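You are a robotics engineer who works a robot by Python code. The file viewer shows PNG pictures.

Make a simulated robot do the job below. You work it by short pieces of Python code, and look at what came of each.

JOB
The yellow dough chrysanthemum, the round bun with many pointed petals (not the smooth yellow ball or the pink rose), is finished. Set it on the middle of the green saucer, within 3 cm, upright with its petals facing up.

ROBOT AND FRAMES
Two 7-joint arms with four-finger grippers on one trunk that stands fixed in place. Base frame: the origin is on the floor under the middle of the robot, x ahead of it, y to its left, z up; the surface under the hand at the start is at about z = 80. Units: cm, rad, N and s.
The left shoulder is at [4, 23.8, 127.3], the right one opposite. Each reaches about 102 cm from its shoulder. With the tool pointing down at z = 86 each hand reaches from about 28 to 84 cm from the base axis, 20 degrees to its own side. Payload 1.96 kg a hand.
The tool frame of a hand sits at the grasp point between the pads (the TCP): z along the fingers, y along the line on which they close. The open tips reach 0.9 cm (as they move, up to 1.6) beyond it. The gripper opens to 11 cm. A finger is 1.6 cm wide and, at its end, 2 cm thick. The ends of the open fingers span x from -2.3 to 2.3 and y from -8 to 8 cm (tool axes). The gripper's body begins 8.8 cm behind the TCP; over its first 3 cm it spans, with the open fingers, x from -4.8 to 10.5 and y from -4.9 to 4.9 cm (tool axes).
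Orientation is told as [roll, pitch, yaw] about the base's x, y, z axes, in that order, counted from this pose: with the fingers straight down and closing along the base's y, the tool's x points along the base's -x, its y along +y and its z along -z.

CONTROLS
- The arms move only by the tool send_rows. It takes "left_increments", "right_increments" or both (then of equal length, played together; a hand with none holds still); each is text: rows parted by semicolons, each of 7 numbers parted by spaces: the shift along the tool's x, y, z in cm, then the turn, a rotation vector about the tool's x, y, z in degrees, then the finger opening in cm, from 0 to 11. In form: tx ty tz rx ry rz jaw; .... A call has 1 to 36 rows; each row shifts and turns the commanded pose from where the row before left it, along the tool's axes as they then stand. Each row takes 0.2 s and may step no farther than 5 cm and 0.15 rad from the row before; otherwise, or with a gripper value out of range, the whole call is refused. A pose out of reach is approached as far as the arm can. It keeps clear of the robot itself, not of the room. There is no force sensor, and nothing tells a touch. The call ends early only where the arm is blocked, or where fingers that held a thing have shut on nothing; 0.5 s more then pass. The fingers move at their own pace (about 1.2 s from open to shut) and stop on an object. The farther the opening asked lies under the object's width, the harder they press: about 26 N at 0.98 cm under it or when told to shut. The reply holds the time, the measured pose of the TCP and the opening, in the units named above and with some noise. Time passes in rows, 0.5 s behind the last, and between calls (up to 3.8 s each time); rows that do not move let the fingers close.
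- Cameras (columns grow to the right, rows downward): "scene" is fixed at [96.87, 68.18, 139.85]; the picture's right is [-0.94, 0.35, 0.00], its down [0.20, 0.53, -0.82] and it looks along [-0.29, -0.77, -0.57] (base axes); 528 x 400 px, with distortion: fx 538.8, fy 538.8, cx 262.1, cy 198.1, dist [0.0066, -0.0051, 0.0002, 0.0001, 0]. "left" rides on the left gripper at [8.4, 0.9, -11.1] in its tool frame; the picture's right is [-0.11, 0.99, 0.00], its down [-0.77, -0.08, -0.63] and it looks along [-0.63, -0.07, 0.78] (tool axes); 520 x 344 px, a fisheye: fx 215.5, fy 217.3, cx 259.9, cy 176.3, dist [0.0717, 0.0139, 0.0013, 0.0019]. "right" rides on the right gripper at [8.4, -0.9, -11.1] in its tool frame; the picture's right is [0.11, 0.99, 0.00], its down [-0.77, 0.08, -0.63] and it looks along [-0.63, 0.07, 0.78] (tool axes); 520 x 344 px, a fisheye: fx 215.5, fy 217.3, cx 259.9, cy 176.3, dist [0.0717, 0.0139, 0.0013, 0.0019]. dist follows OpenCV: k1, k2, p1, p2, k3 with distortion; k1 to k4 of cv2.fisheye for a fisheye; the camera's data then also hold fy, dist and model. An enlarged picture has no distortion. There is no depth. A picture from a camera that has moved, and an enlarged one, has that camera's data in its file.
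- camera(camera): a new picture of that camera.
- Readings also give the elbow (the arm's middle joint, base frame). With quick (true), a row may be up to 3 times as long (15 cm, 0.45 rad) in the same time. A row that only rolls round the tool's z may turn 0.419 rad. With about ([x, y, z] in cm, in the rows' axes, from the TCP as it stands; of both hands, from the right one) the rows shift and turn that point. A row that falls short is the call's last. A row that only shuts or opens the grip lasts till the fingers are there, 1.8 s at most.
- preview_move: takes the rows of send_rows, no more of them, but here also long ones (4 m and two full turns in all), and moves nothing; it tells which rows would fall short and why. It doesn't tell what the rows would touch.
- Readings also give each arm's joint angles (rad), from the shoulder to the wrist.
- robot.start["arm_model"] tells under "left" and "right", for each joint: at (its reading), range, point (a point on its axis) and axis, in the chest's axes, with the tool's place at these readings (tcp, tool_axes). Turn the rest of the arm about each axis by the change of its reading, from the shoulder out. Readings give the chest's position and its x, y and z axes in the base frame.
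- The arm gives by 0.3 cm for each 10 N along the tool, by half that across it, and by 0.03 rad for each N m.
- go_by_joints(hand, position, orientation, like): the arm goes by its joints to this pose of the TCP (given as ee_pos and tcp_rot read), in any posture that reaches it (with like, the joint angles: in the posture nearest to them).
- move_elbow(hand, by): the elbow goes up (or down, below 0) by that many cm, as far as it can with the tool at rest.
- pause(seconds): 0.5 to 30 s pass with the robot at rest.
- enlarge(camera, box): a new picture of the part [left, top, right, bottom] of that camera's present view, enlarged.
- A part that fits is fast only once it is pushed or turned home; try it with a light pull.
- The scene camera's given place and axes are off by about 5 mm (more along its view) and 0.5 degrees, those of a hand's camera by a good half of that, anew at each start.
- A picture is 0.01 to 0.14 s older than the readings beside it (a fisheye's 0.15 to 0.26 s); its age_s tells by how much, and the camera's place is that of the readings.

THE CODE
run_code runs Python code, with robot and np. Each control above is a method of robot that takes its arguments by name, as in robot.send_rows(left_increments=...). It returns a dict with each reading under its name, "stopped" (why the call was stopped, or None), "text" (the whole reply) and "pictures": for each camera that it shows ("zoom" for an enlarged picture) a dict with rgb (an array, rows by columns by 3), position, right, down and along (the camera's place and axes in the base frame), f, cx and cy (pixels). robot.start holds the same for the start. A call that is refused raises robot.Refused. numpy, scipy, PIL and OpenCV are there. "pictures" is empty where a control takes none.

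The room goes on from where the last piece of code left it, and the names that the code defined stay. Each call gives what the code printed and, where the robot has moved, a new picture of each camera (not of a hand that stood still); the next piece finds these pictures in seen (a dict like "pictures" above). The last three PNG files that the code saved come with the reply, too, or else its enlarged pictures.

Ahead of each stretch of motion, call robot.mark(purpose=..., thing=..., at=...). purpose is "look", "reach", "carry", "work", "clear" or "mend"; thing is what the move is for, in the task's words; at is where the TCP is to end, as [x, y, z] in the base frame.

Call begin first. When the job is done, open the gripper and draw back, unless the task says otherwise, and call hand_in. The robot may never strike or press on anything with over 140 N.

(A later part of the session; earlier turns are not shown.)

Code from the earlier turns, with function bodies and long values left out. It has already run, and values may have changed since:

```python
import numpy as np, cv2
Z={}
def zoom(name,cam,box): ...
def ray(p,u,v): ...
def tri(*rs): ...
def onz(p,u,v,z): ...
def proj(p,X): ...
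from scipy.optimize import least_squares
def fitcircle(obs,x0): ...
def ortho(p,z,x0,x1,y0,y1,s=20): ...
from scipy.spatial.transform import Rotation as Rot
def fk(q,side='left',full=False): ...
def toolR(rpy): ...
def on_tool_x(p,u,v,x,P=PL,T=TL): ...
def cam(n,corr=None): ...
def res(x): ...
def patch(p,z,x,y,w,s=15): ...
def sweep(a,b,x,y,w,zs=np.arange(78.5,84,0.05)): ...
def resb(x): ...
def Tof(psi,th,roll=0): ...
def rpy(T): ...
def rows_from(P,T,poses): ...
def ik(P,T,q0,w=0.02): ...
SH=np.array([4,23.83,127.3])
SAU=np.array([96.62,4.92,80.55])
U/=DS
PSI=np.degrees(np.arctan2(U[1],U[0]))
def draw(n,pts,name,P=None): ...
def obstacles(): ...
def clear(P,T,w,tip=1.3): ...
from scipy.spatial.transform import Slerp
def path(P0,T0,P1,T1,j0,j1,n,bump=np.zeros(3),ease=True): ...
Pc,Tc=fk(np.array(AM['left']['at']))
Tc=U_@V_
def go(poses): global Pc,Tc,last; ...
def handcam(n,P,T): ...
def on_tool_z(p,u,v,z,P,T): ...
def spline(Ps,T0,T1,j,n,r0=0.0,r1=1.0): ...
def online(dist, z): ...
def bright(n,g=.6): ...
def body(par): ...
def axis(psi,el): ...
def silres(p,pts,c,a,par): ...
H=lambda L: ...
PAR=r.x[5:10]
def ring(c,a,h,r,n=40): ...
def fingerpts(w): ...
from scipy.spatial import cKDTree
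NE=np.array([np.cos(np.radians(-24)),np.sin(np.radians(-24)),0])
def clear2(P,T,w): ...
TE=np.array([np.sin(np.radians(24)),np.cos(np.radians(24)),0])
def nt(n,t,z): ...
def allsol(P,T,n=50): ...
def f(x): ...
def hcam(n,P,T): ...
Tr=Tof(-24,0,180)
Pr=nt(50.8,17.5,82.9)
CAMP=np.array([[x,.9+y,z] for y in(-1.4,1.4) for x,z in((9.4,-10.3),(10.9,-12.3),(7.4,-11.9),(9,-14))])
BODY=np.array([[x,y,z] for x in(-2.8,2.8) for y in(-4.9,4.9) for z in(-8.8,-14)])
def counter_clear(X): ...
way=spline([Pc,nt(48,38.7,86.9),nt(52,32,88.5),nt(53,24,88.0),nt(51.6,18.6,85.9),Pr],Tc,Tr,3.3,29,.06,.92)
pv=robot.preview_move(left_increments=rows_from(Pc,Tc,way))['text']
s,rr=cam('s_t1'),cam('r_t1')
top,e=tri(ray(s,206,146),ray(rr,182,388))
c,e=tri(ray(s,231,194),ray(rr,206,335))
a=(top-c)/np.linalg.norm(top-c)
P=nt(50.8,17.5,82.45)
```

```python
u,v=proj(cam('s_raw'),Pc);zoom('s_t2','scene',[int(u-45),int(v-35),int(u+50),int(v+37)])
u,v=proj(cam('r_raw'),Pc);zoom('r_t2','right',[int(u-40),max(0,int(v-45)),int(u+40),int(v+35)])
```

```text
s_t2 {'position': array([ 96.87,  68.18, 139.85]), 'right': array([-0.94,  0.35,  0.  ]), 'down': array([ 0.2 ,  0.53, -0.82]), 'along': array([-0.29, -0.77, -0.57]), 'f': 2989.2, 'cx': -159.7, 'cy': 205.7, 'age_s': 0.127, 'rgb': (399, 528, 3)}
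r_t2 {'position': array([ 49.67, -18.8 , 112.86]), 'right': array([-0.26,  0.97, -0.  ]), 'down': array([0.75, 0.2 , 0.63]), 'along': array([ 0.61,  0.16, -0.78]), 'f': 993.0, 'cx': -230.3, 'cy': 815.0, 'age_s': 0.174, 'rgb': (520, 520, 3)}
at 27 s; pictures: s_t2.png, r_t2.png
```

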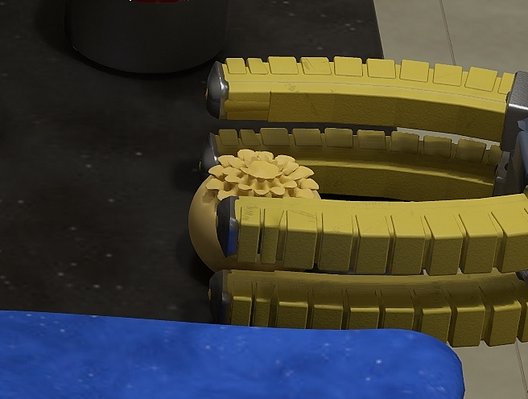

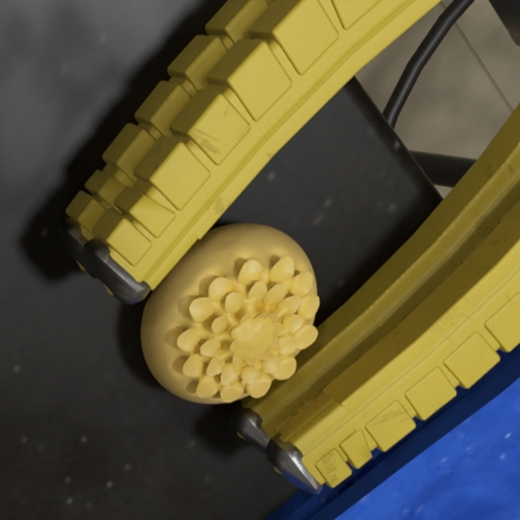

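```python
s,rr=cam('s_t2'),cam('r_t2')
top,e=tri(ray(s,262,168),ray(rr,254,338));print(top,e,top@NE,top@TE)
sil2=[('s_t2',[(189,220),(195,193),(197,252),(208,266)]),('r_t2',[(141,340),(150,375),(175,397),(215,404),(255,223),(290,234),(312,262)])]
r=least_squares(lambda x:np.concatenate([silres(cam(n),pts,x,np.array([0,0,1.]),PAR) for n,pts in sil2]),[53,-4.5,81.6]);print(r.x,r.fun.round(2))
X,e=tri(ray(s,228,199),ray(rr,280,445));print('tip',Tc.T@(X-Pc),e)
X,e=tri(ray(s,222,88),ray(rr,143,292));print('tip',Tc.T@(X-Pc),e)
print('kettle',onz(cam('s_raw'),296,106,80),'pot',onz(cam('s_raw'),204,135,80))
C2=np.r_[top[:2]-[.08,.03],81.4]
Tg=Tof(62,78,0);Pg=C2-Tg@[0,0,.72]
Ppre=Pg+[0,0,3.8]
way=spline([Pc,Pc+[0,0,4.2],Pg+[-.1,0,6.3]],Tc,Tc,6.0,2)
def lift_turn(P0,T0,P1,T1,j0,j1,n,zmax):
    sl=Slerp([0,1],Rot.from_matrix([T0,T1]));out=[]
    from scipy.interpolate import PchipInterpolator as PC
    zf=PC([0,.07,.25,.55,.85,1],[P0[2],P0[2]+1,P0[2]+4.6,zmax,P1[2]+.9,P1[2]])
    for k in range(1,n+1):
        t=k/n;u=np.clip((t-.16)/.84,0,1);s_=.55*u+.45*(3*u*u-2*u**3)
        P=P0+(P1-P0)*s_;P[2]=zf(t);out.append((P,sl(float(min(s_,1))).as_matrix(),j1))
    return out
way=lift_turn(Pc,Tc,Ppre,Tg,6,6,24,88.6)
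q=np.array(last['left_joint angles']);Tprev=Tc
BUNP=np.array([p for r_,h in list(body(PAR))+[(1.9,1.6),(.5,2.0)] for p in ring(C2+[0,0,.25],np.array([0,0,1.]),h,r_,24)]);KB=cKDTree(BUNP)
for P,T,j in way:
    q,e=ik(P,T,q);pp=fk(q,full=True)[2]
    print(P,round(Rot.from_matrix(Tprev.T@T).magnitude(),3),q,round(e,2),'wr',pp[5],'cam %.1f body %.1f fing %.1f'%tuple(counter_clear(X@T.T+P) for X in(CAMP,BODY,fingerpts(6))),'bun %.1f'%KB.query(fingerpts(6)@T.T+P)[0].min());Tprev=T
print(Pg,clear2(Pg,Tg,3.3))
PR=np.array(last['right_ee_pos']);TR=toolR(last['right_tcp_rot'])
rw=path(PR,TR,PR+[0,-10,9],TR,11,11,12);rw+=[rw[-1]]*12
print(robot.preview_move(left_increments=rows_from(Pc,Tc,way),right_increments=rows_from(PR,TR,rw))['text'])
```

```text
[53.43 -4.36 83.76] [np.float64(0.0042287426750236955), np.float64(0.004228742675034994)] 50.5842773488857 17.747239212629374
[53.4  -4.37 81.75] [ 0.   -0.01 -0.02  0.03 -0.01  0.09  0.07  0.01  0.04  0.08  0.04]
tip [-1.86  2.99  1.07] [np.float64(0.023121898255239227), np.float64(0.023121898255227865)]
tip [-2.15 -3.36  1.01] [np.float64(0.01669550188337039), np.float64(0.01669550188336451)]
kettle [ 42.63 -48.37  80.  ] pot [ 69.32 -41.    80.  ]
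[53.53 -4.68 83.01] 0.0 [ 0.19  0.28 -1.02  1.74 -1.04 -0.7   1.7 ] 0.0 wr [32.71  4.59 83.01] cam 4.1 body 2.6 fing 0.7 bun 0.8
[53.53 -4.68 83.68] 0.0 [ 0.19  0.29 -1.02  1.76 -1.   -0.71  1.67] 0.0 wr [32.71  4.59 83.68] cam 4.1 body 2.6 fing 1.3 bun 0.8
[53.53 -4.68 84.58] 0.0 [ 0.2   0.29 -1.02  1.79 -0.96 -0.72  1.64] 0.0 wr [32.71  4.59 84.58] cam 4.1 body 2.6 fing 2.2 bun 0.9
[53.52 -4.67 85.58] 0.01 [ 0.21  0.3  -1.03  1.82 -0.9  -0.74  1.59] 0.0 wr [32.75  4.7  85.71] cam 4.1 body 2.8 fing 3.2 bun 1.2
[53.52 -4.67 86.47] 0.071 [ 0.26  0.34 -1.07  1.87 -0.74 -0.78  1.47] 0.0 wr [33.11  5.42 87.57] cam 4.4 body 3.8 fing 3.8 bun 1.7
[53.51 -4.66 87.05] 0.084 [ 0.33  0.38 -1.12  1.92 -0.58 -0.83  1.36] 0.0 wr [33.59  6.17 89.35] cam 4.7 body 4.6 fing 4.1 bun 1.9
[53.5  -4.66 87.4 ] 0.096 [ 0.4   0.41 -1.18  1.96 -0.42 -0.88  1.26] 0.0 wr [34.21  6.9  91.1 ] cam 4.9 body 5.3 fing 4.2 bun 1.9
[53.49 -4.65 87.72] 0.106 [ 0.48  0.45 -1.24  1.99 -0.25 -0.93  1.17] 0.0 wr [34.98  7.55 93.01] cam 5.0 body 6.0 fing 4.2 bun 1.8
[53.47 -4.64 88.  ] 0.115 [ 0.57  0.48 -1.3   2.02 -0.08 -0.99  1.08] 0.0 wr [35.89  8.03 95.04] cam 5.0 body 6.7 fing 4.2 bun 1.8
[53.46 -4.63 88.24] 0.122 [ 0.66  0.49 -1.36  2.05  0.1  -1.05  1.  ] 0.0 wr [36.95  8.31 97.14] cam 4.9 body 7.7 fing 4.3 bun 1.8
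[53.45 -4.63 88.42] 0.128 [ 0.76  0.5  -1.42  2.06  0.27 -1.1   0.92] 0.0 wr [38.14  8.33 99.25] cam 4.5 body 8.6 fing 4.3 bun 1.8
[53.43 -4.62 88.55] 0.133 [ 0.86  0.5  -1.47  2.07  0.45 -1.15  0.84] 0.0 wr [ 39.43   8.06 101.3 ] cam 5.4 body 9.5 fing 4.3 bun 1.8
[53.42 -4.61 88.6 ] 0.135 [ 0.96  0.49 -1.53  2.06  0.62 -1.2   0.77] 0.0 wr [ 40.79   7.48 103.23] cam 6.1 body 10.4 fing 4.4 bun 1.9
[53.4  -4.6  88.56] 0.137 [ 1.05  0.47 -1.58  2.04  0.78 -1.24  0.69] 0.0 wr [ 42.19   6.59 104.94] cam 7.7 body 11.3 fing 4.4 bun 2.0
[53.39 -4.59 88.4 ] 0.137 [ 1.13  0.44 -1.63  2.01  0.94 -1.28  0.61] 0.0 wr [ 43.57   5.42 106.37] cam 9.2 body 12.0 fing 4.4 bun 2.1
[53.37 -4.58 88.16] 0.135 [ 1.2   0.4  -1.67  1.97  1.09 -1.32  0.53] 0.0 wr [ 44.9   4.  107.5] cam 10.5 body 12.7 fing 4.5 bun 2.3
[53.36 -4.57 87.86] 0.132 [ 1.26  0.36 -1.71  1.93  1.23 -1.37  0.45] 0.0 wr [ 46.15   2.4  108.33] cam 11.6 body 13.3 fing 4.5 bun 2.4
[53.34 -4.56 87.54] 0.127 [ 1.3   0.32 -1.74  1.88  1.35 -1.42  0.37] 0.0 wr [ 47.28   0.67 108.87] cam 12.6 body 13.7 fing 4.5 bun 2.5
[53.33 -4.55 87.21] 0.121 [ 1.34  0.27 -1.77  1.82  1.47 -1.47  0.3 ] 0.0 wr [ 48.27  -1.11 109.16] cam 13.4 body 14.1 fing 4.6 bun 2.5
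[53.32 -4.55 86.91] 0.114 [ 1.37  0.22 -1.8   1.77  1.57 -1.53  0.23] 0.0 wr [ 49.11  -2.89 109.25] cam 14.0 body 14.5 fing 4.7 bun 2.4
[53.31 -4.54 86.65] 0.105 [ 1.39  0.18 -1.83  1.72  1.65 -1.58  0.18] 0.0 wr [ 49.8   -4.59 109.17] cam 14.6 body 14.4 fing 4.6 bun 2.4
[53.3  -4.53 86.4 ] 0.094 [ 1.41  0.14 -1.85  1.67  1.73 -1.63  0.13] 0.0 wr [ 50.35  -6.16 108.94] cam 14.9 body 14.3 fing 4.5 bun 2.3
[53.29 -4.53 86.15] 0.082 [ 1.42  0.1  -1.87  1.62  1.79 -1.68  0.09] 0.0 wr [ 50.76  -7.54 108.6 ] cam 15.2 body 14.1 fing 4.4 bun 2.2
[53.28 -4.52 85.9 ] 0.069 [ 1.42  0.07 -1.89  1.58  1.84 -1.72  0.06] 0.0 wr [ 51.06  -8.71 108.2 ] cam 15.2 body 13.9 fing 4.3 bun 2.1
[53.28 -4.52 82.1 ] {'plate': 23.24, 'chop': 17.78, 'cloth': 4.89, 'table': -0.06}
every row is in reach
at 27 s; pictures: scene
```

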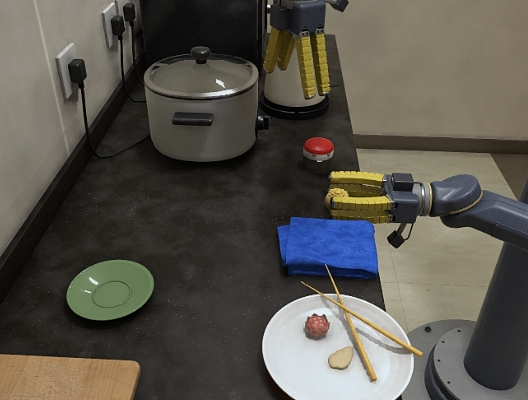

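```python
Ppre=Pg+[0,0,3.0]
way=lift_turn(Pc,Tc,Ppre,Tg,6,6,23,87.8)
print(min(KB.query(fingerpts(6)@T.T+P)[0].min() for P,T,j in way[4:]),min(counter_clear(CAMP@T.T+P) for P,T,j in way))
rw=rw[:23]
robot.mark(purpose='mend',thing='yellow dough chrysanthemum',at=Pg.tolist())
last=robot.send_rows(left_increments=rows_from(Pc,Tc,way),right_increments=rows_from(PR,TR,rw));print(last['text'],last['stopped'])
Pc,Tc=way[-1][0],way[-1][1];print(Pc,rpy(Tc))
u,v=proj(cam('s_raw'),Pg);zoom('s_u1','scene',[int(u-45),int(v-42),int(u+50),int(v+30)]);zoom('h_u1','left',[190,95,335,220])
```

```text
1.1646057900844435 4.100000000000001
time: 31.9
left_ee_pos: [53.28, -4.62, 85.07]
left_tcp_rot: [0.001, 0.213, -2.061]
left_gripper_width: 6.12
left_joint angles: [1.417, 0.063, -1.906, 1.576, 1.822, -1.7, 0.049]
left_elbow: [47.64, 23.43, 119.38]
right_ee_pos: [57.85, -26.61, 110.72]
right_tcp_rot: [-0.001, 0.0, 0.152]
right_gripper_width: 11.03
right_joint angles: [1.637, 0.812, -1.499, 1.812, 2.34, -2.063, 1.55]
right_elbow: [36.74, -53.91, 129.91]
left joints allow a turn about the tool's z of: [3.142, -3.142]
right joints allow a turn about the tool's z of: [2.094, -5.061]
chest position: [0.0, 0.04, 127.39]
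chest axes: [[1.0, 0.0, 0.0], [0.0, 1.0, 0.0], [0.0, 0.0, 1.0]] None
[53.28 -4.52 85.1 ] [ 0.    0.21 -2.06]
s_u1 {'position': array([ 96.87,  68.18, 139.85]), 'right': array([-0.94,  0.35,  0.  ]), 'down': array([ 0.2 ,  0.53, -0.82]), 'along': array([-0.29, -0.77, -0.57]), 'f': 2989.2, 'cx': -165.4, 'cy': 239.0, 'age_s': 0.132, 'rgb': (399, 528, 3)}
h_u1 {'position': array([56.8,  0.1, 97.7]), 'right': array([ 0.83, -0.56, -0.02]), 'down': array([-0.49, -0.74,  0.45]), 'along': array([-0.27, -0.36, -0.89]), 'f': 721.4, 'cx': 249.8, 'cy': 328.8, 'age_s': 0.207, 'rgb': (520, 520, 3)}
at 32 s; pictures: scene, right, left, s_u1.png, h_u1.png
```

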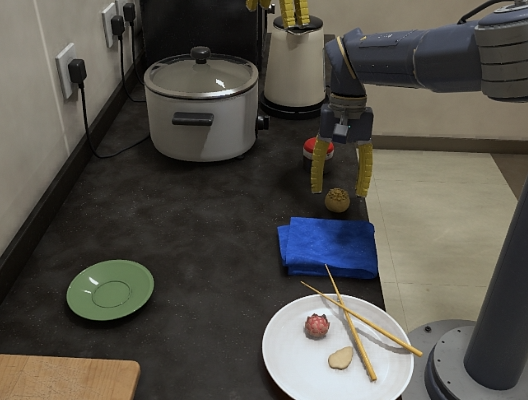

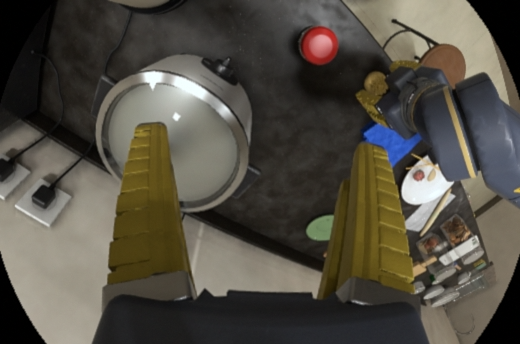

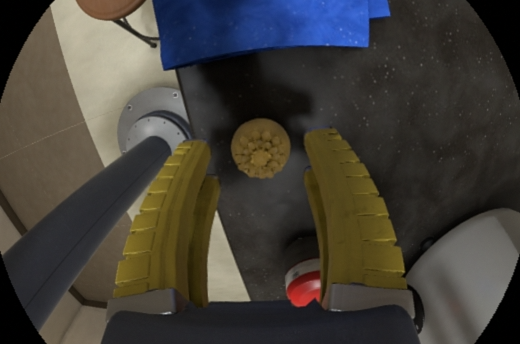

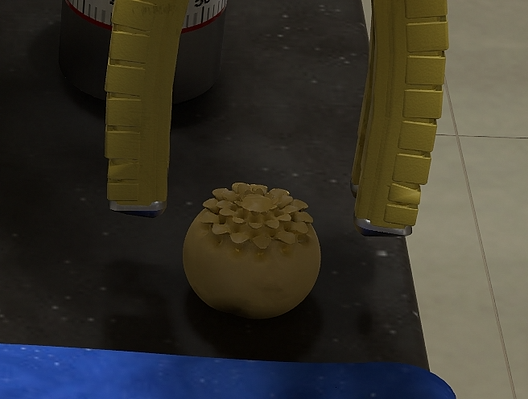

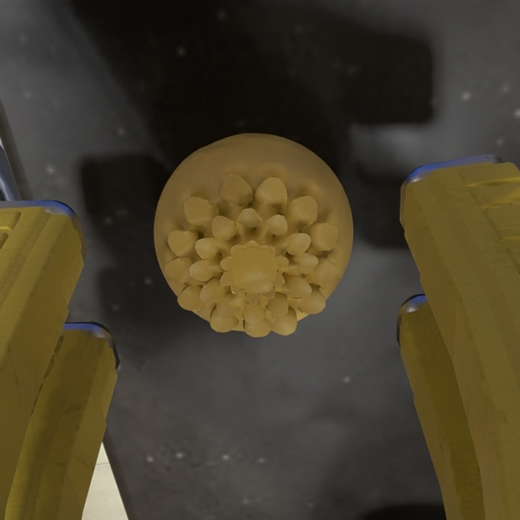

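```python
h=hcam('h_u1',Pc,Tc);s=cam('s_u1')
top,e=tri(ray(s,257,203),ray(h,253,268));print(top,e)
pts=[(250,133),(200,148),(165,185),(154,230),(163,275),(305,147),(340,183),(353,232),(343,275)]
r=least_squares(lambda x:silres(h,pts,np.r_[x,81.65],np.array([0,0,1.]),PAR),C2[:2]);print(r.x,r.fun.round(2))
for a,b in[((164,205),(405,180)),((358,224),(70,208))]:
    X,e=tri(ray(s,*a),ray(h,*b));print('tip',Tc.T@(X-Pc),e)
Z['c_u1']=h
for xy in[(56,-3),(57,-2),(56,-1)]:print(sweep('s_u1','c_u1',*xy,1.2,np.arange(79,81,.05)))
```

```text
[53.37 -4.38 83.66] [np.float64(0.004256222409402187), np.float64(0.004256222409404373)]
[53.33 -4.37] [-0.02  0.    0.04  0.02  0.03 -0.    0.03  0.04  0.03]
tip [1.8  3.1  1.03] [np.float64(0.03900528274368654), np.float64(0.03900528274368612)]
tip [ 1.88 -3.27  1.09] [np.float64(0.031929822041297636), np.float64(0.031929822041282314)]
(np.float64(80.55), np.float32(0.6))
(np.float64(80.15), np.float32(0.35))
(np.float64(79.0), np.float32(0.54))
at 32 s; pictures: none, as the robot has not moved
```

```python
C2=np.array([53.35,-4.37,81.4]);Pg=C2-Tg@[0,0,.72]
go(path(Pc,Tc,Pg,Tg,6,6,4)+[(Pg,Tg,6.0),(Pg,Tg,3.3)])
u,v=proj(cam('s_raw'),Pg);BX=[int(u-45),int(v-42),int(u+50),int(v+30)];zoom('s_u2','scene',BX);zoom('h_u2','left',[195,110,330,225])
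```

```text
time: 33.7
left_ee_pos: [53.16, -4.55, 82.07]
left_tcp_rot: [0.001, 0.212, -2.061]
left_gripper_width: 3.48
left_joint angles: [1.365, 0.054, -1.918, 1.532, 1.766, -1.674, 0.024]
left_elbow: [46.94, 23.11, 117.24]
right_ee_pos: [57.84, -26.61, 110.73]
right_tcp_rot: [-0.001, 0.0, 0.152]
right_gripper_width: 11.03
right_joint angles: [1.637, 0.813, -1.499, 1.812, 2.34, -2.063, 1.548]
right_elbow: [36.74, -53.91, 129.91]
left joints allow a turn about the tool's z of: [2.967, -3.142]
chest position: [0.0, 0.04, 127.39]
chest axes: [[1.0, 0.0, 0.0], [0.0, 1.0, 0.0], [0.0, 0.0, 1.0]]
cmd [53.28 -4.5  82.1 ] [0.0, 0.209, -2.059] stopped None
fk [53.34 -4.55 82.16] rot err deg [-0.08  0.15  0.08]
s_u2 {'position': array([ 96.87,  68.18, 139.85]), 'right': array([-0.94,  0.35,  0.  ]), 'down': array([ 0.2 ,  0.53, -0.82]), 'along': array([-0.29, -0.77, -0.57]), 'f': 2989.2, 'cx': -165.4, 'cy': 239.0, 'age_s': 0.134, 'rgb': (399, 528, 3)}
h_u2 {'position': array([56.78,  0.23, 94.76]), 'right': array([ 0.83, -0.56, -0.02]), 'down': array([-0.49, -0.74,  0.45]), 'along': array([-0.27, -0.37, -0.89]), 'f': 788.3, 'cx': 249.1, 'cy': 294.6, 'age_s': 0.209, 'rgb': (520, 520, 3)}
at 34 s; pictures: scene, left, s_u2.png, h_u2.png
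```

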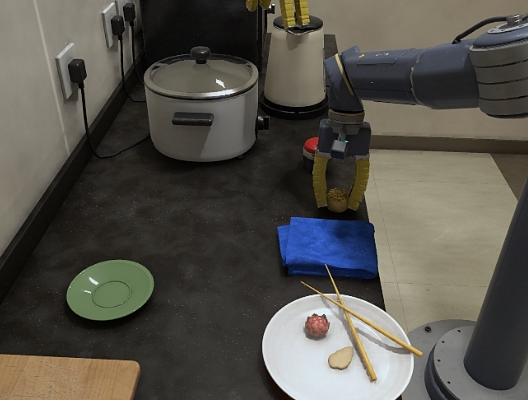

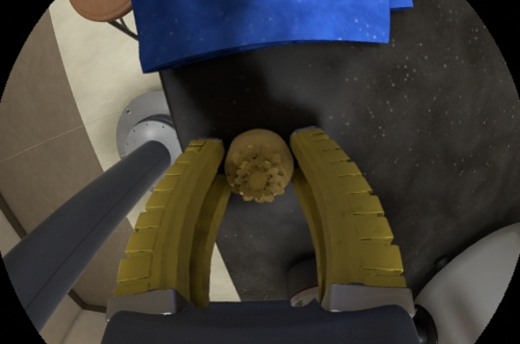

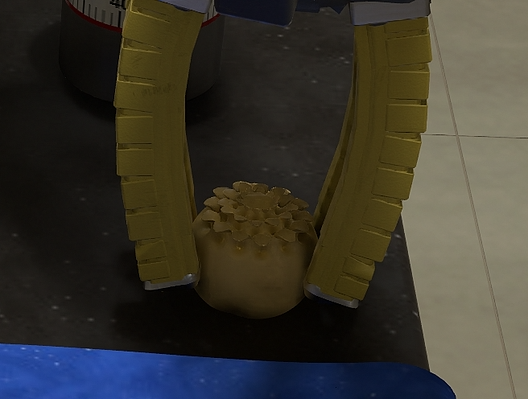

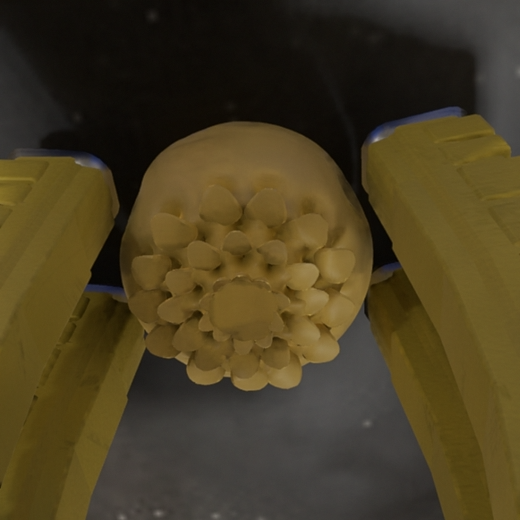

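```python
Tp=Tof(PSI,43,0);Pp=online(3.4,84.1)-Tp@[0,0,.72]
robot.mark(purpose='carry',thing='yellow dough chrysanthemum',at=Pp.tolist())
go([(Pc+[0,0,.3],Tc,3.3),(Pc+[0.05,0,.9],Tc,3.3),(Pc+[0.1,0,1.3],Tc,3.3)])
zoom('s_u3','scene',BX);zoom('h_u3','left',[195,110,330,225])
```

```text
time: 34.6
left_ee_pos: [53.43, -4.58, 83.44]
left_tcp_rot: [0.002, 0.212, -2.061]
left_gripper_width: 3.48
left_joint angles: [1.388, 0.058, -1.913, 1.55, 1.791, -1.682, 0.033]
left_elbow: [47.33, 23.36, 118.17]
right_ee_pos: [57.84, -26.62, 110.73]
right_tcp_rot: [-0.001, 0.0, 0.152]
right_gripper_width: 11.03
right_joint angles: [1.637, 0.813, -1.499, 1.812, 2.34, -2.063, 1.548]
right_elbow: [36.74, -53.91, 129.91]
left joints allow a turn about the tool's z of: [3.142, -3.142]
chest position: [0.0, 0.03, 127.39]
chest axes: [[1.0, 0.0, 0.0], [0.0, 1.0, 0.0], [0.0, 0.0, 1.0]]
cmd [53.38 -4.5  83.4 ] [0.0, 0.209, -2.059] stopped None
fk [53.37 -4.57 83.46] rot err deg [-0.13  0.15  0.08]
s_u3 {'position': array([ 96.87,  68.18, 139.85]), 'right': array([-0.94,  0.35,  0.  ]), 'down': array([ 0.2 ,  0.53, -0.82]), 'along': array([-0.29, -0.77, -0.57]), 'f': 2989.2, 'cx': -165.4, 'cy': 239.0, 'age_s': 0.135, 'rgb': (399, 528, 3)}
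h_u3 {'position': array([56.84,  0.33, 96.08]), 'right': array([ 0.83, -0.56, -0.02]), 'down': array([-0.49, -0.74,  0.46]), 'along': array([-0.27, -0.37, -0.89]), 'f': 788.3, 'cx': 249.1, 'cy': 294.6, 'age_s': 0.21, 'rgb': (520, 520, 3)}
at 35 s; pictures: scene, left, s_u3.png, h_u3.png
```

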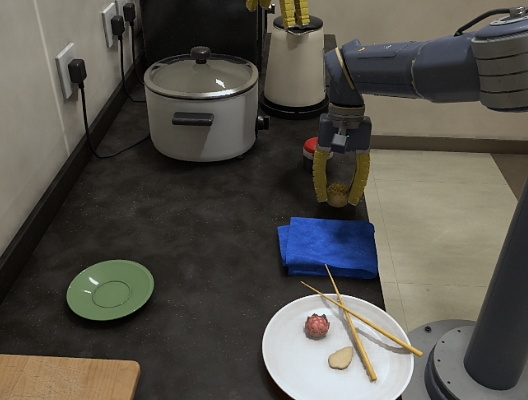

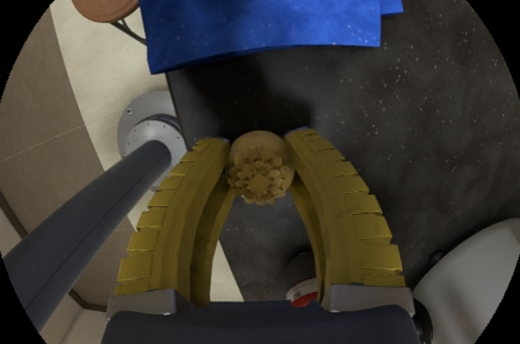

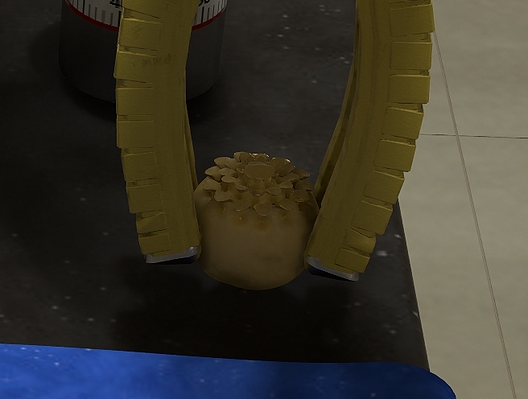

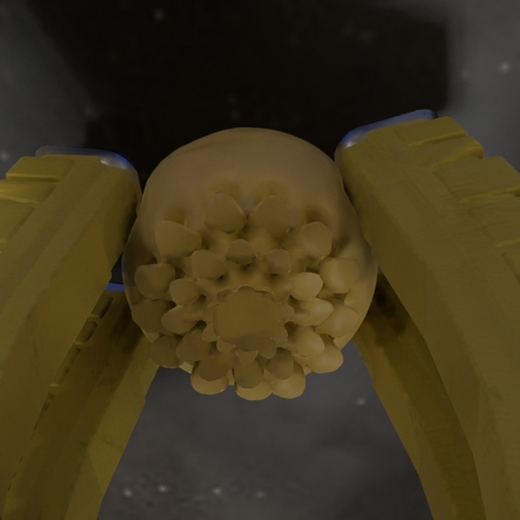

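```python
h=hcam('h_u3',Pc,Tc);s=cam('s_u3')
top,e=tri(ray(s,260,172),ray(h,250,318));print('top in tool',Tc.T@(top-Pc),e)
def saucer_z(X):
    r=np.linalg.norm(X[:,:2]-SAU[:2],axis=1)
    return np.where(r<6.5,np.interp(r,[0,2.7,2.9,3.2,5.9,6.5],[80.5,80.5,80.72,80.72,81.65,81.8]),80.05)
Ph=Pp-1.0*U+[0,0,.9]
way=spline([Pc,[57.5,-3.4,86.2],[72,0.8,86.8],[87,5,86.2],Ph],Tc,Tp,3.3,19,.03,.93)
q=np.array(last['left_joint angles']);Tprev=Tc
for P,T,j in way+[(Pp,Tp,3.3)]:
    q,e=ik(P,T,q);F=fingerpts(3.4)@T.T+P
    print(P,round(Rot.from_matrix(Tprev.T@T).magnitude(),3),q,round(e,2),clear2(P,T,3.3)['cloth'],(F[:,2]-saucer_z(F)).min().round(2));Tprev=T
pv=robot.preview_move(left_increments=rows_from(Pc,Tc,way+[(Pp,Tp,3.3)]))['text'];print(pv)
if 'every row' in pv:
    go(way)
    zoom('s_v1','scene',[55,235,195,335]);zoom('h_v1','left',[160,60,360,240])
```

```text
top in tool [-0.06 -0.05 -1.27] [np.float64(0.01782623764746966), np.float64(0.017826237647467765)]
[53.99 -4.34 83.89] 0.0 [ 1.39  0.06 -1.91  1.54  1.8  -1.69  0.02] 0.0 4.3 1.73
[54.97 -4.08 84.63] 0.03 [ 1.41  0.07 -1.9   1.53  1.8  -1.69 -0.02] 0.0 3.75 2.43
[56.29 -3.73 85.53] 0.063 [ 1.42  0.07 -1.9   1.53  1.78 -1.7  -0.07] 0.0 3.28 3.23
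[57.96 -3.27 86.41] 0.076 [ 1.43  0.08 -1.89  1.53  1.74 -1.71 -0.14] 0.0 3.26 3.99
[59.98 -2.71 87.05] 0.087 [ 1.44  0.09 -1.89  1.52  1.7  -1.7  -0.23] 0.0 3.4 4.51
[62.34 -2.05 87.37] 0.096 [ 1.43  0.1  -1.88  1.49  1.63 -1.68 -0.34] 0.0 3.03 4.72
[64.96 -1.3  87.4 ] 0.104 [ 1.42  0.12 -1.88  1.46  1.55 -1.64 -0.47] 0.0 2.42 4.63
[67.78 -0.47 87.2 ] 0.109 [ 1.41  0.13 -1.87  1.42  1.45 -1.58 -0.61] 0.0 2.13 4.33
[70.69  0.4  86.91] 0.112 [ 1.4   0.14 -1.88  1.38  1.36 -1.49 -0.76] 0.0 3.0 3.97
[73.6   1.29 86.7 ] 0.113 [ 1.4   0.16 -1.88  1.32  1.26 -1.39 -0.91] 0.0 4.6 3.7
[76.43  2.16 86.61] 0.112 [ 1.39  0.17 -1.89  1.27  1.18 -1.28 -1.07] 0.0 6.31 3.57
[79.15  2.97 86.57] 0.109 [ 1.38  0.17 -1.9   1.21  1.11 -1.15 -1.21] 0.0 8.03 3.53
[81.73  3.71 86.52] 0.104 [ 1.38  0.18 -1.91  1.13  1.05 -1.02 -1.36] 0.0 9.91 3.5
[84.14  4.34 86.43] 0.096 [ 1.37  0.17 -1.93  1.05  1.01 -0.89 -1.51] 0.0 11.76 3.44
[86.32  4.85 86.27] 0.087 [ 1.37  0.16 -1.94  0.96  1.   -0.76 -1.65] 0.0 13.25 3.33
[88.24  5.25 86.05] 0.076 [ 1.36  0.14 -1.96  0.86  1.01 -0.63 -1.8 ] 0.0 14.53 3.16
[89.83  5.55 85.81] 0.031 [ 1.34  0.1  -1.97  0.75  1.09 -0.55 -1.96] 0.0 15.73 2.95
[91.03  5.77 85.62] 0.0 [ 1.32  0.06 -1.95  0.63  1.19 -0.51 -2.11] 0.0 16.58 1.64
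[91.79  5.91 85.49] 0.0 [ 1.3   0.03 -1.93  0.55  1.27 -0.49 -2.24] 0.0 17.1 0.93
[92.77  5.71 84.59] 0.0 [ 1.24 -0.07 -1.78  0.28  1.46 -0.47 -2.62] 0.0 17.6 0.28
every row is in reach
time: 38.9
left_ee_pos: [91.74, 5.96, 85.55]
left_tcp_rot: [0.008, 0.819, 2.947]
left_gripper_width: 3.48
left_joint angles: [1.29, 0.038, -1.873, 0.546, 1.244, -0.511, -2.25]
left_elbow: [46.05, 22.09, 113.92]
right_ee_pos: [57.85, -26.59, 110.73]
right_tcp_rot: [-0.001, 0.0, 0.152]
right_gripper_width: 11.03
right_joint angles: [1.637, 0.813, -1.499, 1.812, 2.34, -2.063, 1.548]
right_elbow: [36.74, -53.91, 129.91]
left joints allow a turn about the tool's z of: [0.698, -6.283]
chest position: [0.0, 0.05, 127.39]
chest axes: [[1.0, 0.0, 0.0], [0.0, 1.0, -0.0001], [0.0, 0.0001, 1.0]]
cmd [91.79  5.91 85.49] [0.0, 0.82, 2.94] stopped None
fk [91.76  5.87 85.45] rot err deg [-0.17 -0.07 -0.27]
s_v1 {'position': array([ 96.87,  68.18, 139.85]), 'right': array([-0.94,  0.35,  0.  ]), 'down': array([ 0.2 ,  0.53, -0.82]), 'along': array([-0.29, -0.77, -0.57]), 'f': 2034.9, 'cx': 781.4, 'cy': -128.5, 'age_s': 0.123, 'rgb': (399, 528, 3)}
h_v1 {'position': array([89.23,  5.7 , 99.  ]), 'right': array([-0.27, -0.96, -0.07]), 'down': array([-0.95,  0.27, -0.13]), 'along': array([ 0.15,  0.03, -0.99]), 'f': 487.4, 'cx': 259.6, 'cy': 332.2, 'age_s': 0.198, 'rgb': (520, 520, 3)}
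at 39 s; pictures: scene, left, s_v1.png, h_v1.png
```

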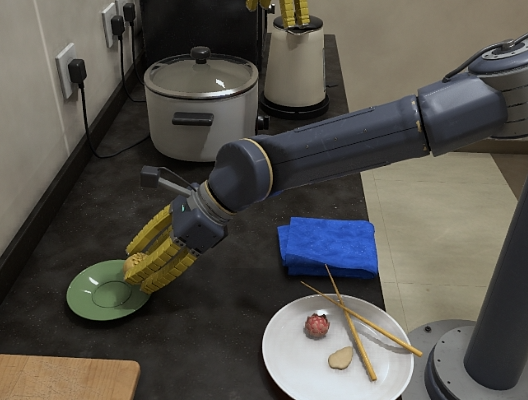

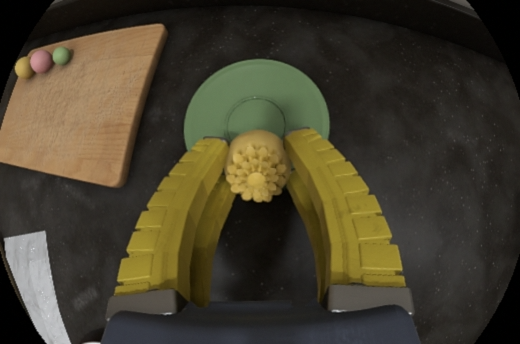

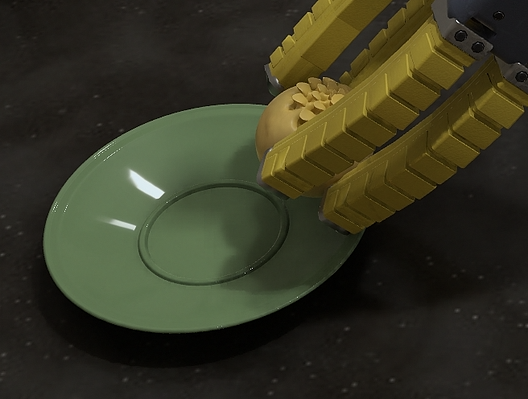

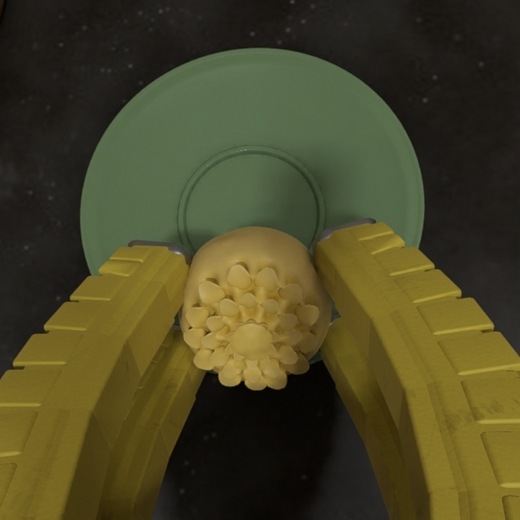

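```python
zoom('s_v2','scene',[105,240,175,300]);zoom('h_v2','left',[195,110,330,225])
h=hcam('h_v1',Pc,Tc);s=cam('s_v1')
print('rim',fitcircle([(s,[(43,245),(240,103),(175,333),(104,150),(300,297)]),(h,[(80,215),(262,47),(424,205),(130,100),(375,92),(90,270)])],[96,5,82,6.4]))
print('rim hand only',[onz(h,u,v,81.8) for u,v in[(80,215),(262,47),(424,205)]])
print('well',fitcircle([(s,[(146,243),(225,183),(283,220),(200,283)]),(h,[(185,218),(252,153),(318,215)])],[96,5,80.6,2.8]))
h=hcam('h_u3',np.array([53.38,-4.5,83.4]),Tg);s=cam('s_u3');P3=np.array([53.38,-4.5,83.4])
def f(x):
    a=Tg@np.array([np.sin(x[3]),0,-np.cos(x[3])]);c=P3+Tg@x[:3]
    return silres(h,[(250,127),(205,134),(295,137),(122,265),(377,270)],c,a,PAR)+silres(s,[(255,290),(225,284),(285,283)],c,a,PAR)+list(c+a*2.0-top)
r=least_squares(f,[0,0,.7,.1]);print(r.x[:3],np.degrees(r.x[3]),r.fun.round(2))
```

```text
s_v2 {'position': array([ 96.87,  68.18, 139.85]), 'right': array([-0.94,  0.35,  0.  ]), 'down': array([ 0.2 ,  0.53, -0.82]), 'along': array([-0.29, -0.77, -0.57]), 'f': 3583.0, 'cx': 1075.5, 'cy': -278.4, 'age_s': 0.123, 'rgb': (399, 528, 3)}
h_v2 {'position': array([89.23,  5.7 , 99.  ]), 'right': array([-0.27, -0.96, -0.07]), 'down': array([-0.95,  0.27, -0.13]), 'along': array([ 0.15,  0.03, -0.99]), 'f': 788.3, 'cx': 249.1, 'cy': 294.6, 'age_s': 0.198, 'rgb': (520, 520, 3)}
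rim (array([96.55,  5.33, 82.12,  6.39]), np.float64(0.13041873330825116))
rim hand only [array([98.27, 11.65, 81.8 ]), array([102.75,   3.06,  81.8 ]), array([94.72, -0.81, 81.8 ])]
well (array([96.56,  5.33, 80.97,  2.7 ]), np.float64(0.14317512880285355))
[-0.31 -0.05  0.75] 8.19445978777887 [-0.    0.02 -0.03  0.08  0.07  0.07  0.05 -0.03  0.01  0.04 -0.04]
at 39 s; pictures: s_v2.png, h_v2.png
```

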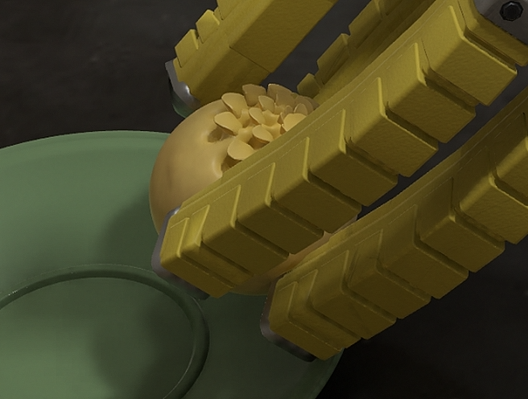

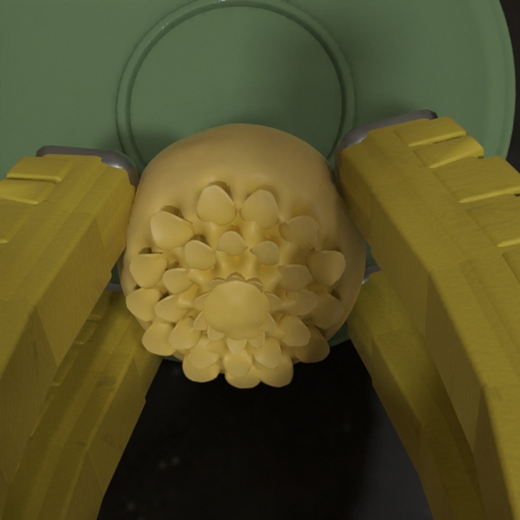

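```python
Pp=np.array([92.85,6.05,84.62])
way=[(Pc+(Pp-Pc)*[.35,.35,.2],Tc,3.3),(Pc+(Pp-Pc)*[.7,.7,.5],Tc,3.3),(Pc+(Pp-Pc)*[.92,.92,.82],Tc,3.3),(Pp,Tc,3.3),(Pp,Tc,3.3)]
pv=robot.preview_move(left_increments=rows_from(Pc,Tc,way))['text'];print(pv)
if 'every row' in pv:
    robot.mark(purpose='carry',thing='yellow dough chrysanthemum',at=Pp.tolist())
    go(way)
    zoom('s_w0','scene',[85,245,175,315])
    if last['stopped'] is None and np.linalg.norm(np.array(last['left_ee_pos'])-Pp)<.35:
        go([(Pp,Tc,6.0),(Pp,Tc,6.0),(Pp,Tc,6.0)])
```

```text
every row is in reach
time: 40.2
left_ee_pos: [92.71, 6.02, 84.51]
left_tcp_rot: [0.005, 0.818, 2.947]
left_gripper_width: 3.48
left_joint angles: [1.236, -0.063, -1.763, 0.284, 1.449, -0.473, -2.62]
left_elbow: [45.39, 17.85, 112.61]
right_ee_pos: [57.85, -26.62, 110.73]
right_tcp_rot: [-0.001, 0.0, 0.152]
right_gripper_width: 11.03
right_joint angles: [1.637, 0.813, -1.499, 1.812, 2.34, -2.063, 1.548]
right_elbow: [36.74, -53.91, 129.91]
left joints allow a turn about the tool's z of: [0.349, -5.934]
chest position: [0.0, 0.03, 127.39]
chest axes: [[1.0, 0.0, 0.0], [0.0, 1.0, 0.0], [0.0, 0.0, 1.0]]
cmd [92.85  6.05 84.62] [0.0, 0.82, 2.94] stopped None
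fk [92.79  6.04 84.53] rot err deg [-0.   -0.13 -0.27]
s_w0 {'position': array([ 96.87,  68.18, 139.85]), 'right': array([-0.94,  0.35,  0.  ]), 'down': array([ 0.2 ,  0.53, -0.82]), 'along': array([-0.29, -0.77, -0.57]), 'f': 3073.5, 'cx': 1017.1, 'cy': -267.5, 'age_s': 0.124, 'rgb': (399, 528, 3)}
time: 41.3
left_ee_pos: [92.71, 6.03, 84.51]
left_tcp_rot: [0.004, 0.821, 2.948]
left_gripper_width: 6.08
left_joint angles: [1.236, -0.063, -1.763, 0.284, 1.449, -0.471, -2.62]
left_elbow: [45.39, 17.85, 112.61]
right_ee_pos: [57.84, -26.61, 110.72]
right_tcp_rot: [-0.001, 0.0, 0.152]
right_gripper_width: 11.03
right_joint angles: [1.637, 0.813, -1.499, 1.812, 2.34, -2.063, 1.548]
right_elbow: [36.74, -53.91, 129.91]
left joints allow a turn about the tool's z of: [0.349, -5.934]
chest position: [0.0, 0.04, 127.39]
chest axes: [[1.0, 0.0, 0.0], [0.0, 1.0, 0.0], [0.0, 0.0, 1.0]]
cmd [92.85  6.05 84.62] [0.0, 0.82, 2.94] stopped None
fk [92.81  6.01 84.55] rot err deg [ 0.1   0.04 -0.3 ]
at 41 s; pictures: scene, left, s_w0.png
```

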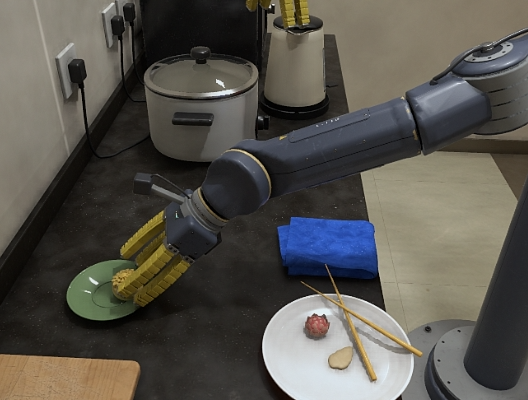

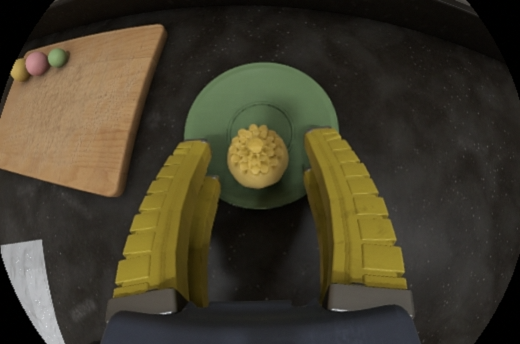

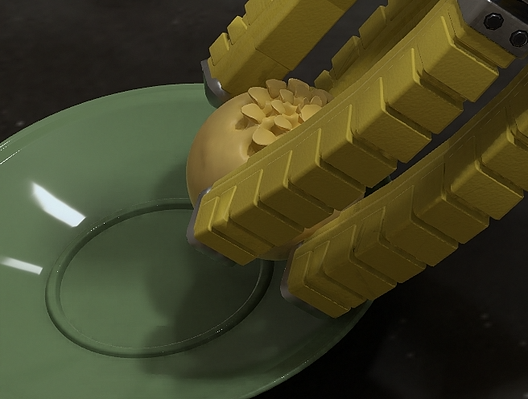

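```python
zoom('s_w1','scene',[60,245,175,330]);zoom('h_w1','left',[165,60,355,230]);zoom('r_w1','right',[295,195,365,260])
```

```text
s_w1 {'position': array([ 96.87,  68.18, 139.85]), 'right': array([-0.94,  0.35,  0.  ]), 'down': array([ 0.2 ,  0.53, -0.82]), 'along': array([-0.29, -0.77, -0.57]), 'f': 2476.2, 'cx': 928.2, 'cy': -211.1, 'age_s': 0.109, 'rgb': (399, 528, 3)}
h_w1 {'position': array([90.24,  5.7 , 98.25]), 'right': array([-0.26, -0.96, -0.07]), 'down': array([-0.95,  0.27, -0.13]), 'along': array([ 0.15,  0.03, -0.99]), 'f': 516.3, 'cx': 259.6, 'cy': 349.3, 'age_s': 0.217, 'rgb': (520, 520, 3)}
r_w1 {'position': array([ 49.73, -28.77, 121.91]), 'right': array([-0.26,  0.97, -0.  ]), 'down': array([0.75, 0.2 , 0.63]), 'along': array([ 0.61,  0.16, -0.78]), 'f': 1377.7, 'cx': -226.9, 'cy': -94.9, 'age_s': 0.189, 'rgb': (520, 520, 3)}
at 41 s; pictures: s_w1.png, h_w1.png, r_w1.png
```

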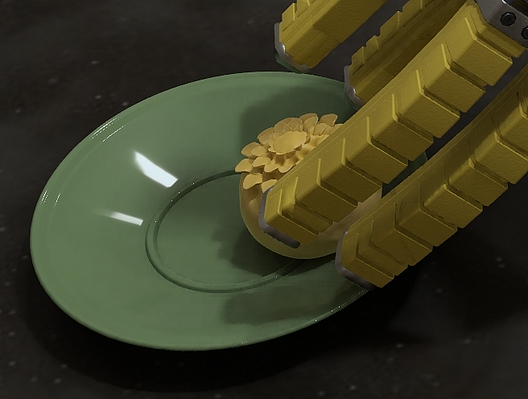

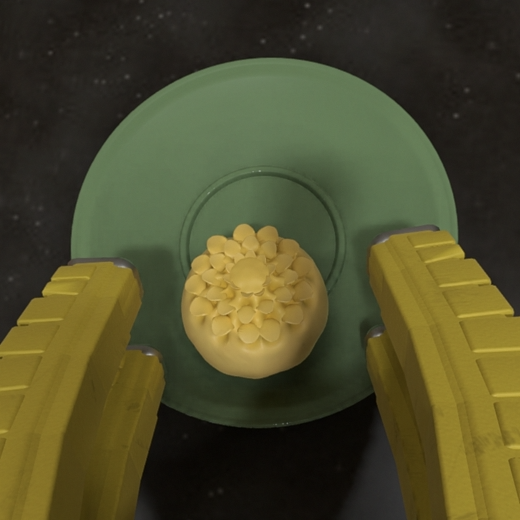

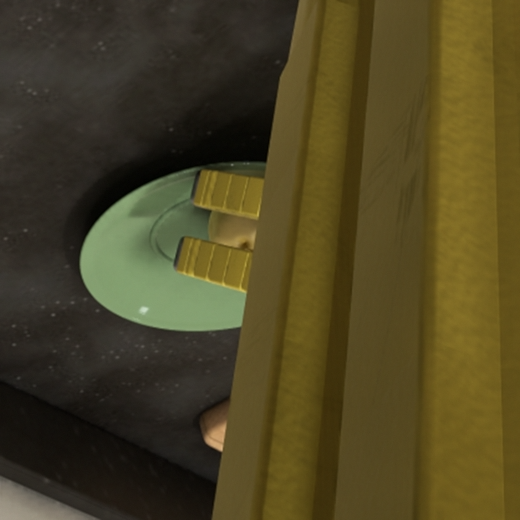

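```python
s=cam('s_w1');h0=hcam('h_w1',Pc,Tc)
rimS=[(30,245),(268,71),(187,350),(100,128),(340,308)];rimH=[(71,245),(270,58),(457,230),(270,426),(130,112),(400,107),(190,413)]
wellS=[(153,243),(220,290),(215,177)];wellH=[(189,246),(262,174),(337,246)]
def f(x):
    h=dict(h0);h['position']=h0['position']+x[4:7];r=[]
    for p,pts in((s,rimS),(h,rimH)):r+=[np.linalg.norm(onz(p,u,v,81.8)[:2]-x[:2])-x[2] for u,v in pts]
    for p,pts in((s,wellS),(h,wellH)):r+=[np.linalg.norm(onz(p,u,v,80.6)[:2]-x[:2])-x[3] for u,v in pts]
    return r
r=least_squares(f,[96.6,5,6.4,2.8,0,0,0]);print(r.x,np.abs(r.fun).max());SC=r.x[:2]
h=dict(h0);h['position']=h0['position']+r.x[4:7];DH=r.x[4:7]
top,e=tri(ray(s,288,143),ray(h,249,275));print('top',top,e)
def f(x):
    a=np.array([x[3],x[4],1]);a/=np.linalg.norm(a);c=x[:3]
    return silres(h,[(181,305),(328,305),(252,378),(322,280)],c,a,PAR)+silres(s,[(238,195),(245,220),(265,246),(295,258),(322,256)],c,a,PAR)+list(c+a*2.0-top)
r=least_squares(f,[94,5.5,82.5,.1,0]);a=np.r_[r.x[3:],1];a/=np.linalg.norm(a);c=r.x[:3]
print(c,a,np.degrees(np.arccos(a[2])),r.fun.round(2));base=c-a*1.6
print('offset centre',np.linalg.norm(c[:2]-SC),'base',base,np.linalg.norm(base[:2]-SC))
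CB,AB=c,a
```

```text
[96.6   4.95  6.47  2.73 -0.09 -0.34  0.15] 0.08296731564427073
top [94.54  5.6  84.34] [np.float64(0.027175168247259324), np.float64(0.02717516824724993)]
[94.14  5.74 82.39] [ 0.2  -0.07  0.98] 12.143253643255772 [ 0.04  0.04 -0.01 -0.01  0.03  0.   -0.04 -0.    0.03  0.    0.01  0.01]
offset centre 2.5752901917081497 base [93.82  5.84 80.83] 2.911854552677942
at 41 s; pictures: none, as the robot has not moved
```

```python
OFF=np.array([.09,.34,0]);SAU=np.r_[SC,80.55]+OFF;CBc=CB+OFF
D=(SAU-CBc)*[1,1,0];s0=np.linalg.norm(D);D/=s0;print(np.degrees(np.arctan2(D[1],D[0])),s0)
def fingerpts(w):
    k=np.radians(np.interp(w,[1.3,3.3,3.8,5.7,11],[38,27,24,11,-22]));zt=np.interp(w,[1.3,3.3,5.7],[.5,.8,.95])
    yi=w/2+0.13;out=[];L=8.8+zt;b=np.tan(k);c=(2.0-yi-b*L)/L**2
    for z in np.r_[np.arange(-8.8,zt,.4),zt]:
        s=zt-z;y=yi+b*s+c*s*s;sl=np.arctan(b+2*c*s);th=1.8+0.9*s/L
        for t in np.linspace(0,1,9):
            ch=.2 if t==0 else 0
            for x in(.7+ch,1.1,1.5,1.9,2.3-ch):
                for sx in(1,-1):
                    for sy in(1,-1):out.append([sx*x,sy*(y+t*th*np.cos(sl)),z+t*th*np.sin(sl)])
    return np.array(out)
def bun_dist(F,c,a):
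    X=F-c;h=X@a;r=np.linalg.norm(X-h[:,None]*a,axis=1);R,h0,ht,n1,n2=PAR
    f=np.where(h<0,((r/R)**n1+(np.abs(h)/h0)**n1)**(1/n1),((r/R)**n2+(np.abs(h)/ht)**n2)**(1/n2))
    i=f.argmin()
    return round((f[i]-1)*2.2,2),round(h[i]+h0,2),round(np.hypot(np.maximum(r-1.9,0),np.maximum(np.abs(h-1.55)-.1,0)).min(),2)
from scipy.optimize import brentq
def pushpose(c,a,T,w,cl=.22):
    F0=fingerpts(w)@T.T
    def pose(d):
        P=c-D*d;F=F0+P;P=P+[0,0,cl-(F[:,2]-saucer_z(F)).min()];return P
    ds=np.arange(4,0,-.02)
    for d in ds:
        if bun_dist(F0+pose(d),c,a)[0]<=0:break
    return pose(d),bun_dist(F0+pose(d),c,a)
for th in(16,20,25):
    T=Tof(-15,th)
    for c,a in[(CBc,AB),(SAU-1.5*D+[0,0,1.72],np.array([.1,-.03,.995])),(SAU-.6*D+[0,0,1.6],np.array([0,0,1.]))]:
        P,bd=pushpose(c,a,T,1.4);print(th,P,bd,np.linalg.norm(P-22.79*T[:,2]-SH).round(2))
for psi in(-11.5,-15,-18):
    T=Tof(psi,20);Pa,_=pushpose(CBc,AB,T,1.4);Pb,_=pushpose(SAU-.6*D+[0,0,1.6],np.array([0,0,1.]),T,1.4)
    Pa0=Pa-1.0*D+[0,0,.4]
    way=path(Pc,Tc,Pa0,T,6,6,6)+path(Pa0,T,Pb,T,1.4,1.4,6)
    q=np.array(last['left_joint angles'])
    for P,T_,j in way:
        q,e=ik(P,T_,q);print('  ',P,q,round(e,2))
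    print(psi,robot.preview_move(left_increments=rows_from(Pc,Tc,way))['text'])
```

```text
-17.774824361625758 2.5752901917081497
16 [91.93  6.82 84.28] (np.float64(0.0), np.float64(1.78), np.float64(0.43)) 77.05
16 [92.93  6.49 84.08] (np.float64(0.0), np.float64(1.88), np.float64(0.42)) 78.06
16 [93.79  6.22 83.9 ] (np.float64(-0.0), np.float64(2.0), np.float64(0.43)) 78.93
20 [92.01  6.79 84.29] (np.float64(0.0), np.float64(1.74), np.float64(0.33)) 76.84
20 [93.01  6.47 84.03] (np.float64(-0.01), np.float64(1.78), np.float64(0.27)) 77.89
20 [93.85  6.2  83.82] (np.float64(-0.0), np.float64(1.87), np.float64(0.24)) 78.76
25 [92.14  6.75 84.31] (np.float64(-0.01), np.float64(1.72), np.float64(0.23)) 76.81
25 [93.09  6.44 84.01] (np.float64(-0.01), np.float64(2.09), np.float64(0.13)) 77.83
25 [93.91  6.18 83.78] (np.float64(-0.01), np.float64(2.15), np.float64(0.08)) 78.7
   [92.68  6.15 84.63] [ 1.25 -0.01 -1.83  0.42  1.26 -0.44 -2.38] 0.0
   [92.33  6.34 84.66] [ 1.23  0.06 -1.78  0.56  0.87 -0.43 -2.05] 0.0
   [91.9   6.59 84.69] [ 1.17  0.11 -1.63  0.66  0.48 -0.45 -1.82] 0.0
   [91.47  6.83 84.72] [ 1.1   0.14 -1.49  0.72  0.16 -0.46 -1.67] 0.0
   [91.13  7.03 84.74] [ 1.04  0.15 -1.38  0.75 -0.08 -0.46 -1.56] 0.0
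   [90.96  7.13 84.76] [ 1.01  0.15 -1.33  0.76 -0.2  -0.45 -1.5 ] 0.0
   [91.21  7.05 84.68] [ 1.01  0.14 -1.33  0.73 -0.21 -0.43 -1.5 ] 0.0
   [91.72  6.88 84.52] [ 1.02  0.12 -1.32  0.68 -0.24 -0.4  -1.49] 0.0
   [92.35  6.68 84.32] [ 1.02  0.09 -1.31  0.6  -0.29 -0.36 -1.47] 0.0
   [92.98  6.48 84.12] [ 1.03  0.05 -1.29  0.51 -0.37 -0.3  -1.44] 0.0
   [93.48  6.32 83.97] [ 1.03  0.   -1.25  0.42 -0.49 -0.24 -1.39] 0.0
   [93.73  6.24 83.89] [ 1.04 -0.03 -1.22  0.35 -0.61 -0.2  -1.32] 0.0
-11.5 every row is in reach
   [92.69  6.15 84.63] [ 1.25 -0.01 -1.83  0.42  1.28 -0.43 -2.4 ] 0.0
   [92.36  6.34 84.64] [ 1.23  0.06 -1.78  0.55  0.91 -0.41 -2.1 ] 0.0
   [91.95  6.57 84.65] [ 1.17  0.12 -1.62  0.65  0.51 -0.41 -1.9 ] 0.0
   [91.54  6.81 84.67] [ 1.08  0.15 -1.45  0.71  0.19 -0.4  -1.78] 0.0
   [91.22  7.   84.68] [ 1.02  0.16 -1.31  0.73 -0.06 -0.36 -1.71] 0.0
   [91.05  7.1  84.69] [ 0.98  0.16 -1.23  0.74 -0.19 -0.34 -1.68] 0.0
   [91.31  7.02 84.61] [ 0.98  0.14 -1.23  0.71 -0.21 -0.32 -1.68] 0.0
   [91.82  6.85 84.45] [ 0.99  0.12 -1.21  0.66 -0.24 -0.29 -1.67] 0.0
   [92.45  6.65 84.25] [ 1.    0.08 -1.19  0.58 -0.29 -0.24 -1.67] 0.0
   [93.09  6.44 84.06] [ 1.    0.04 -1.13  0.48 -0.39 -0.17 -1.66] 0.0
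   [93.59  6.28 83.9 ] [ 1.01 -0.02 -1.    0.37 -0.54 -0.1  -1.68] 0.0
   [93.85  6.2  83.82] [ 1.01 -0.07 -0.79  0.28 -0.7  -0.02 -1.77] 0.0
-15 every row is in reach
   [92.69  6.14 84.62] [ 1.25 -0.   -1.83  0.42  1.29 -0.43 -2.42] 0.0
   [92.38  6.33 84.63] [ 1.23  0.06 -1.78  0.55  0.94 -0.39 -2.15] 0.0
   [91.99  6.56 84.63] [ 1.16  0.12 -1.61  0.64  0.55 -0.37 -1.97] 0.0
   [91.6   6.79 84.64] [ 1.08  0.15 -1.42  0.7   0.23 -0.34 -1.89] 0.0
   [91.29  6.98 84.64] [ 1.01  0.16 -1.26  0.71 -0.   -0.29 -1.87] 0.0
   [91.13  7.07 84.64] [ 0.97  0.15 -1.17  0.72 -0.12 -0.25 -1.87] 0.0
   [91.38  6.99 84.57] [ 0.97  0.14 -1.17  0.69 -0.13 -0.23 -1.87] 0.0
   [91.89  6.83 84.41] [ 0.98  0.12 -1.15  0.63 -0.16 -0.2  -1.87] 0.0
   [92.53  6.62 84.21] [ 0.99  0.08 -1.13  0.55 -0.2  -0.14 -1.89] 0.0
   [93.16  6.42 84.02] [ 1.    0.03 -1.07  0.44 -0.26 -0.07 -1.91] 0.0
   [93.67  6.26 83.86] [ 1.02 -0.03 -0.96  0.31 -0.33  0.02 -2.  ] 0.0
   [93.92  6.18 83.78] [ 1.04 -0.09 -0.8   0.17 -0.4   0.11 -2.13] 0.08
-18 every row is in reach
at 41 s; pictures: scene
```

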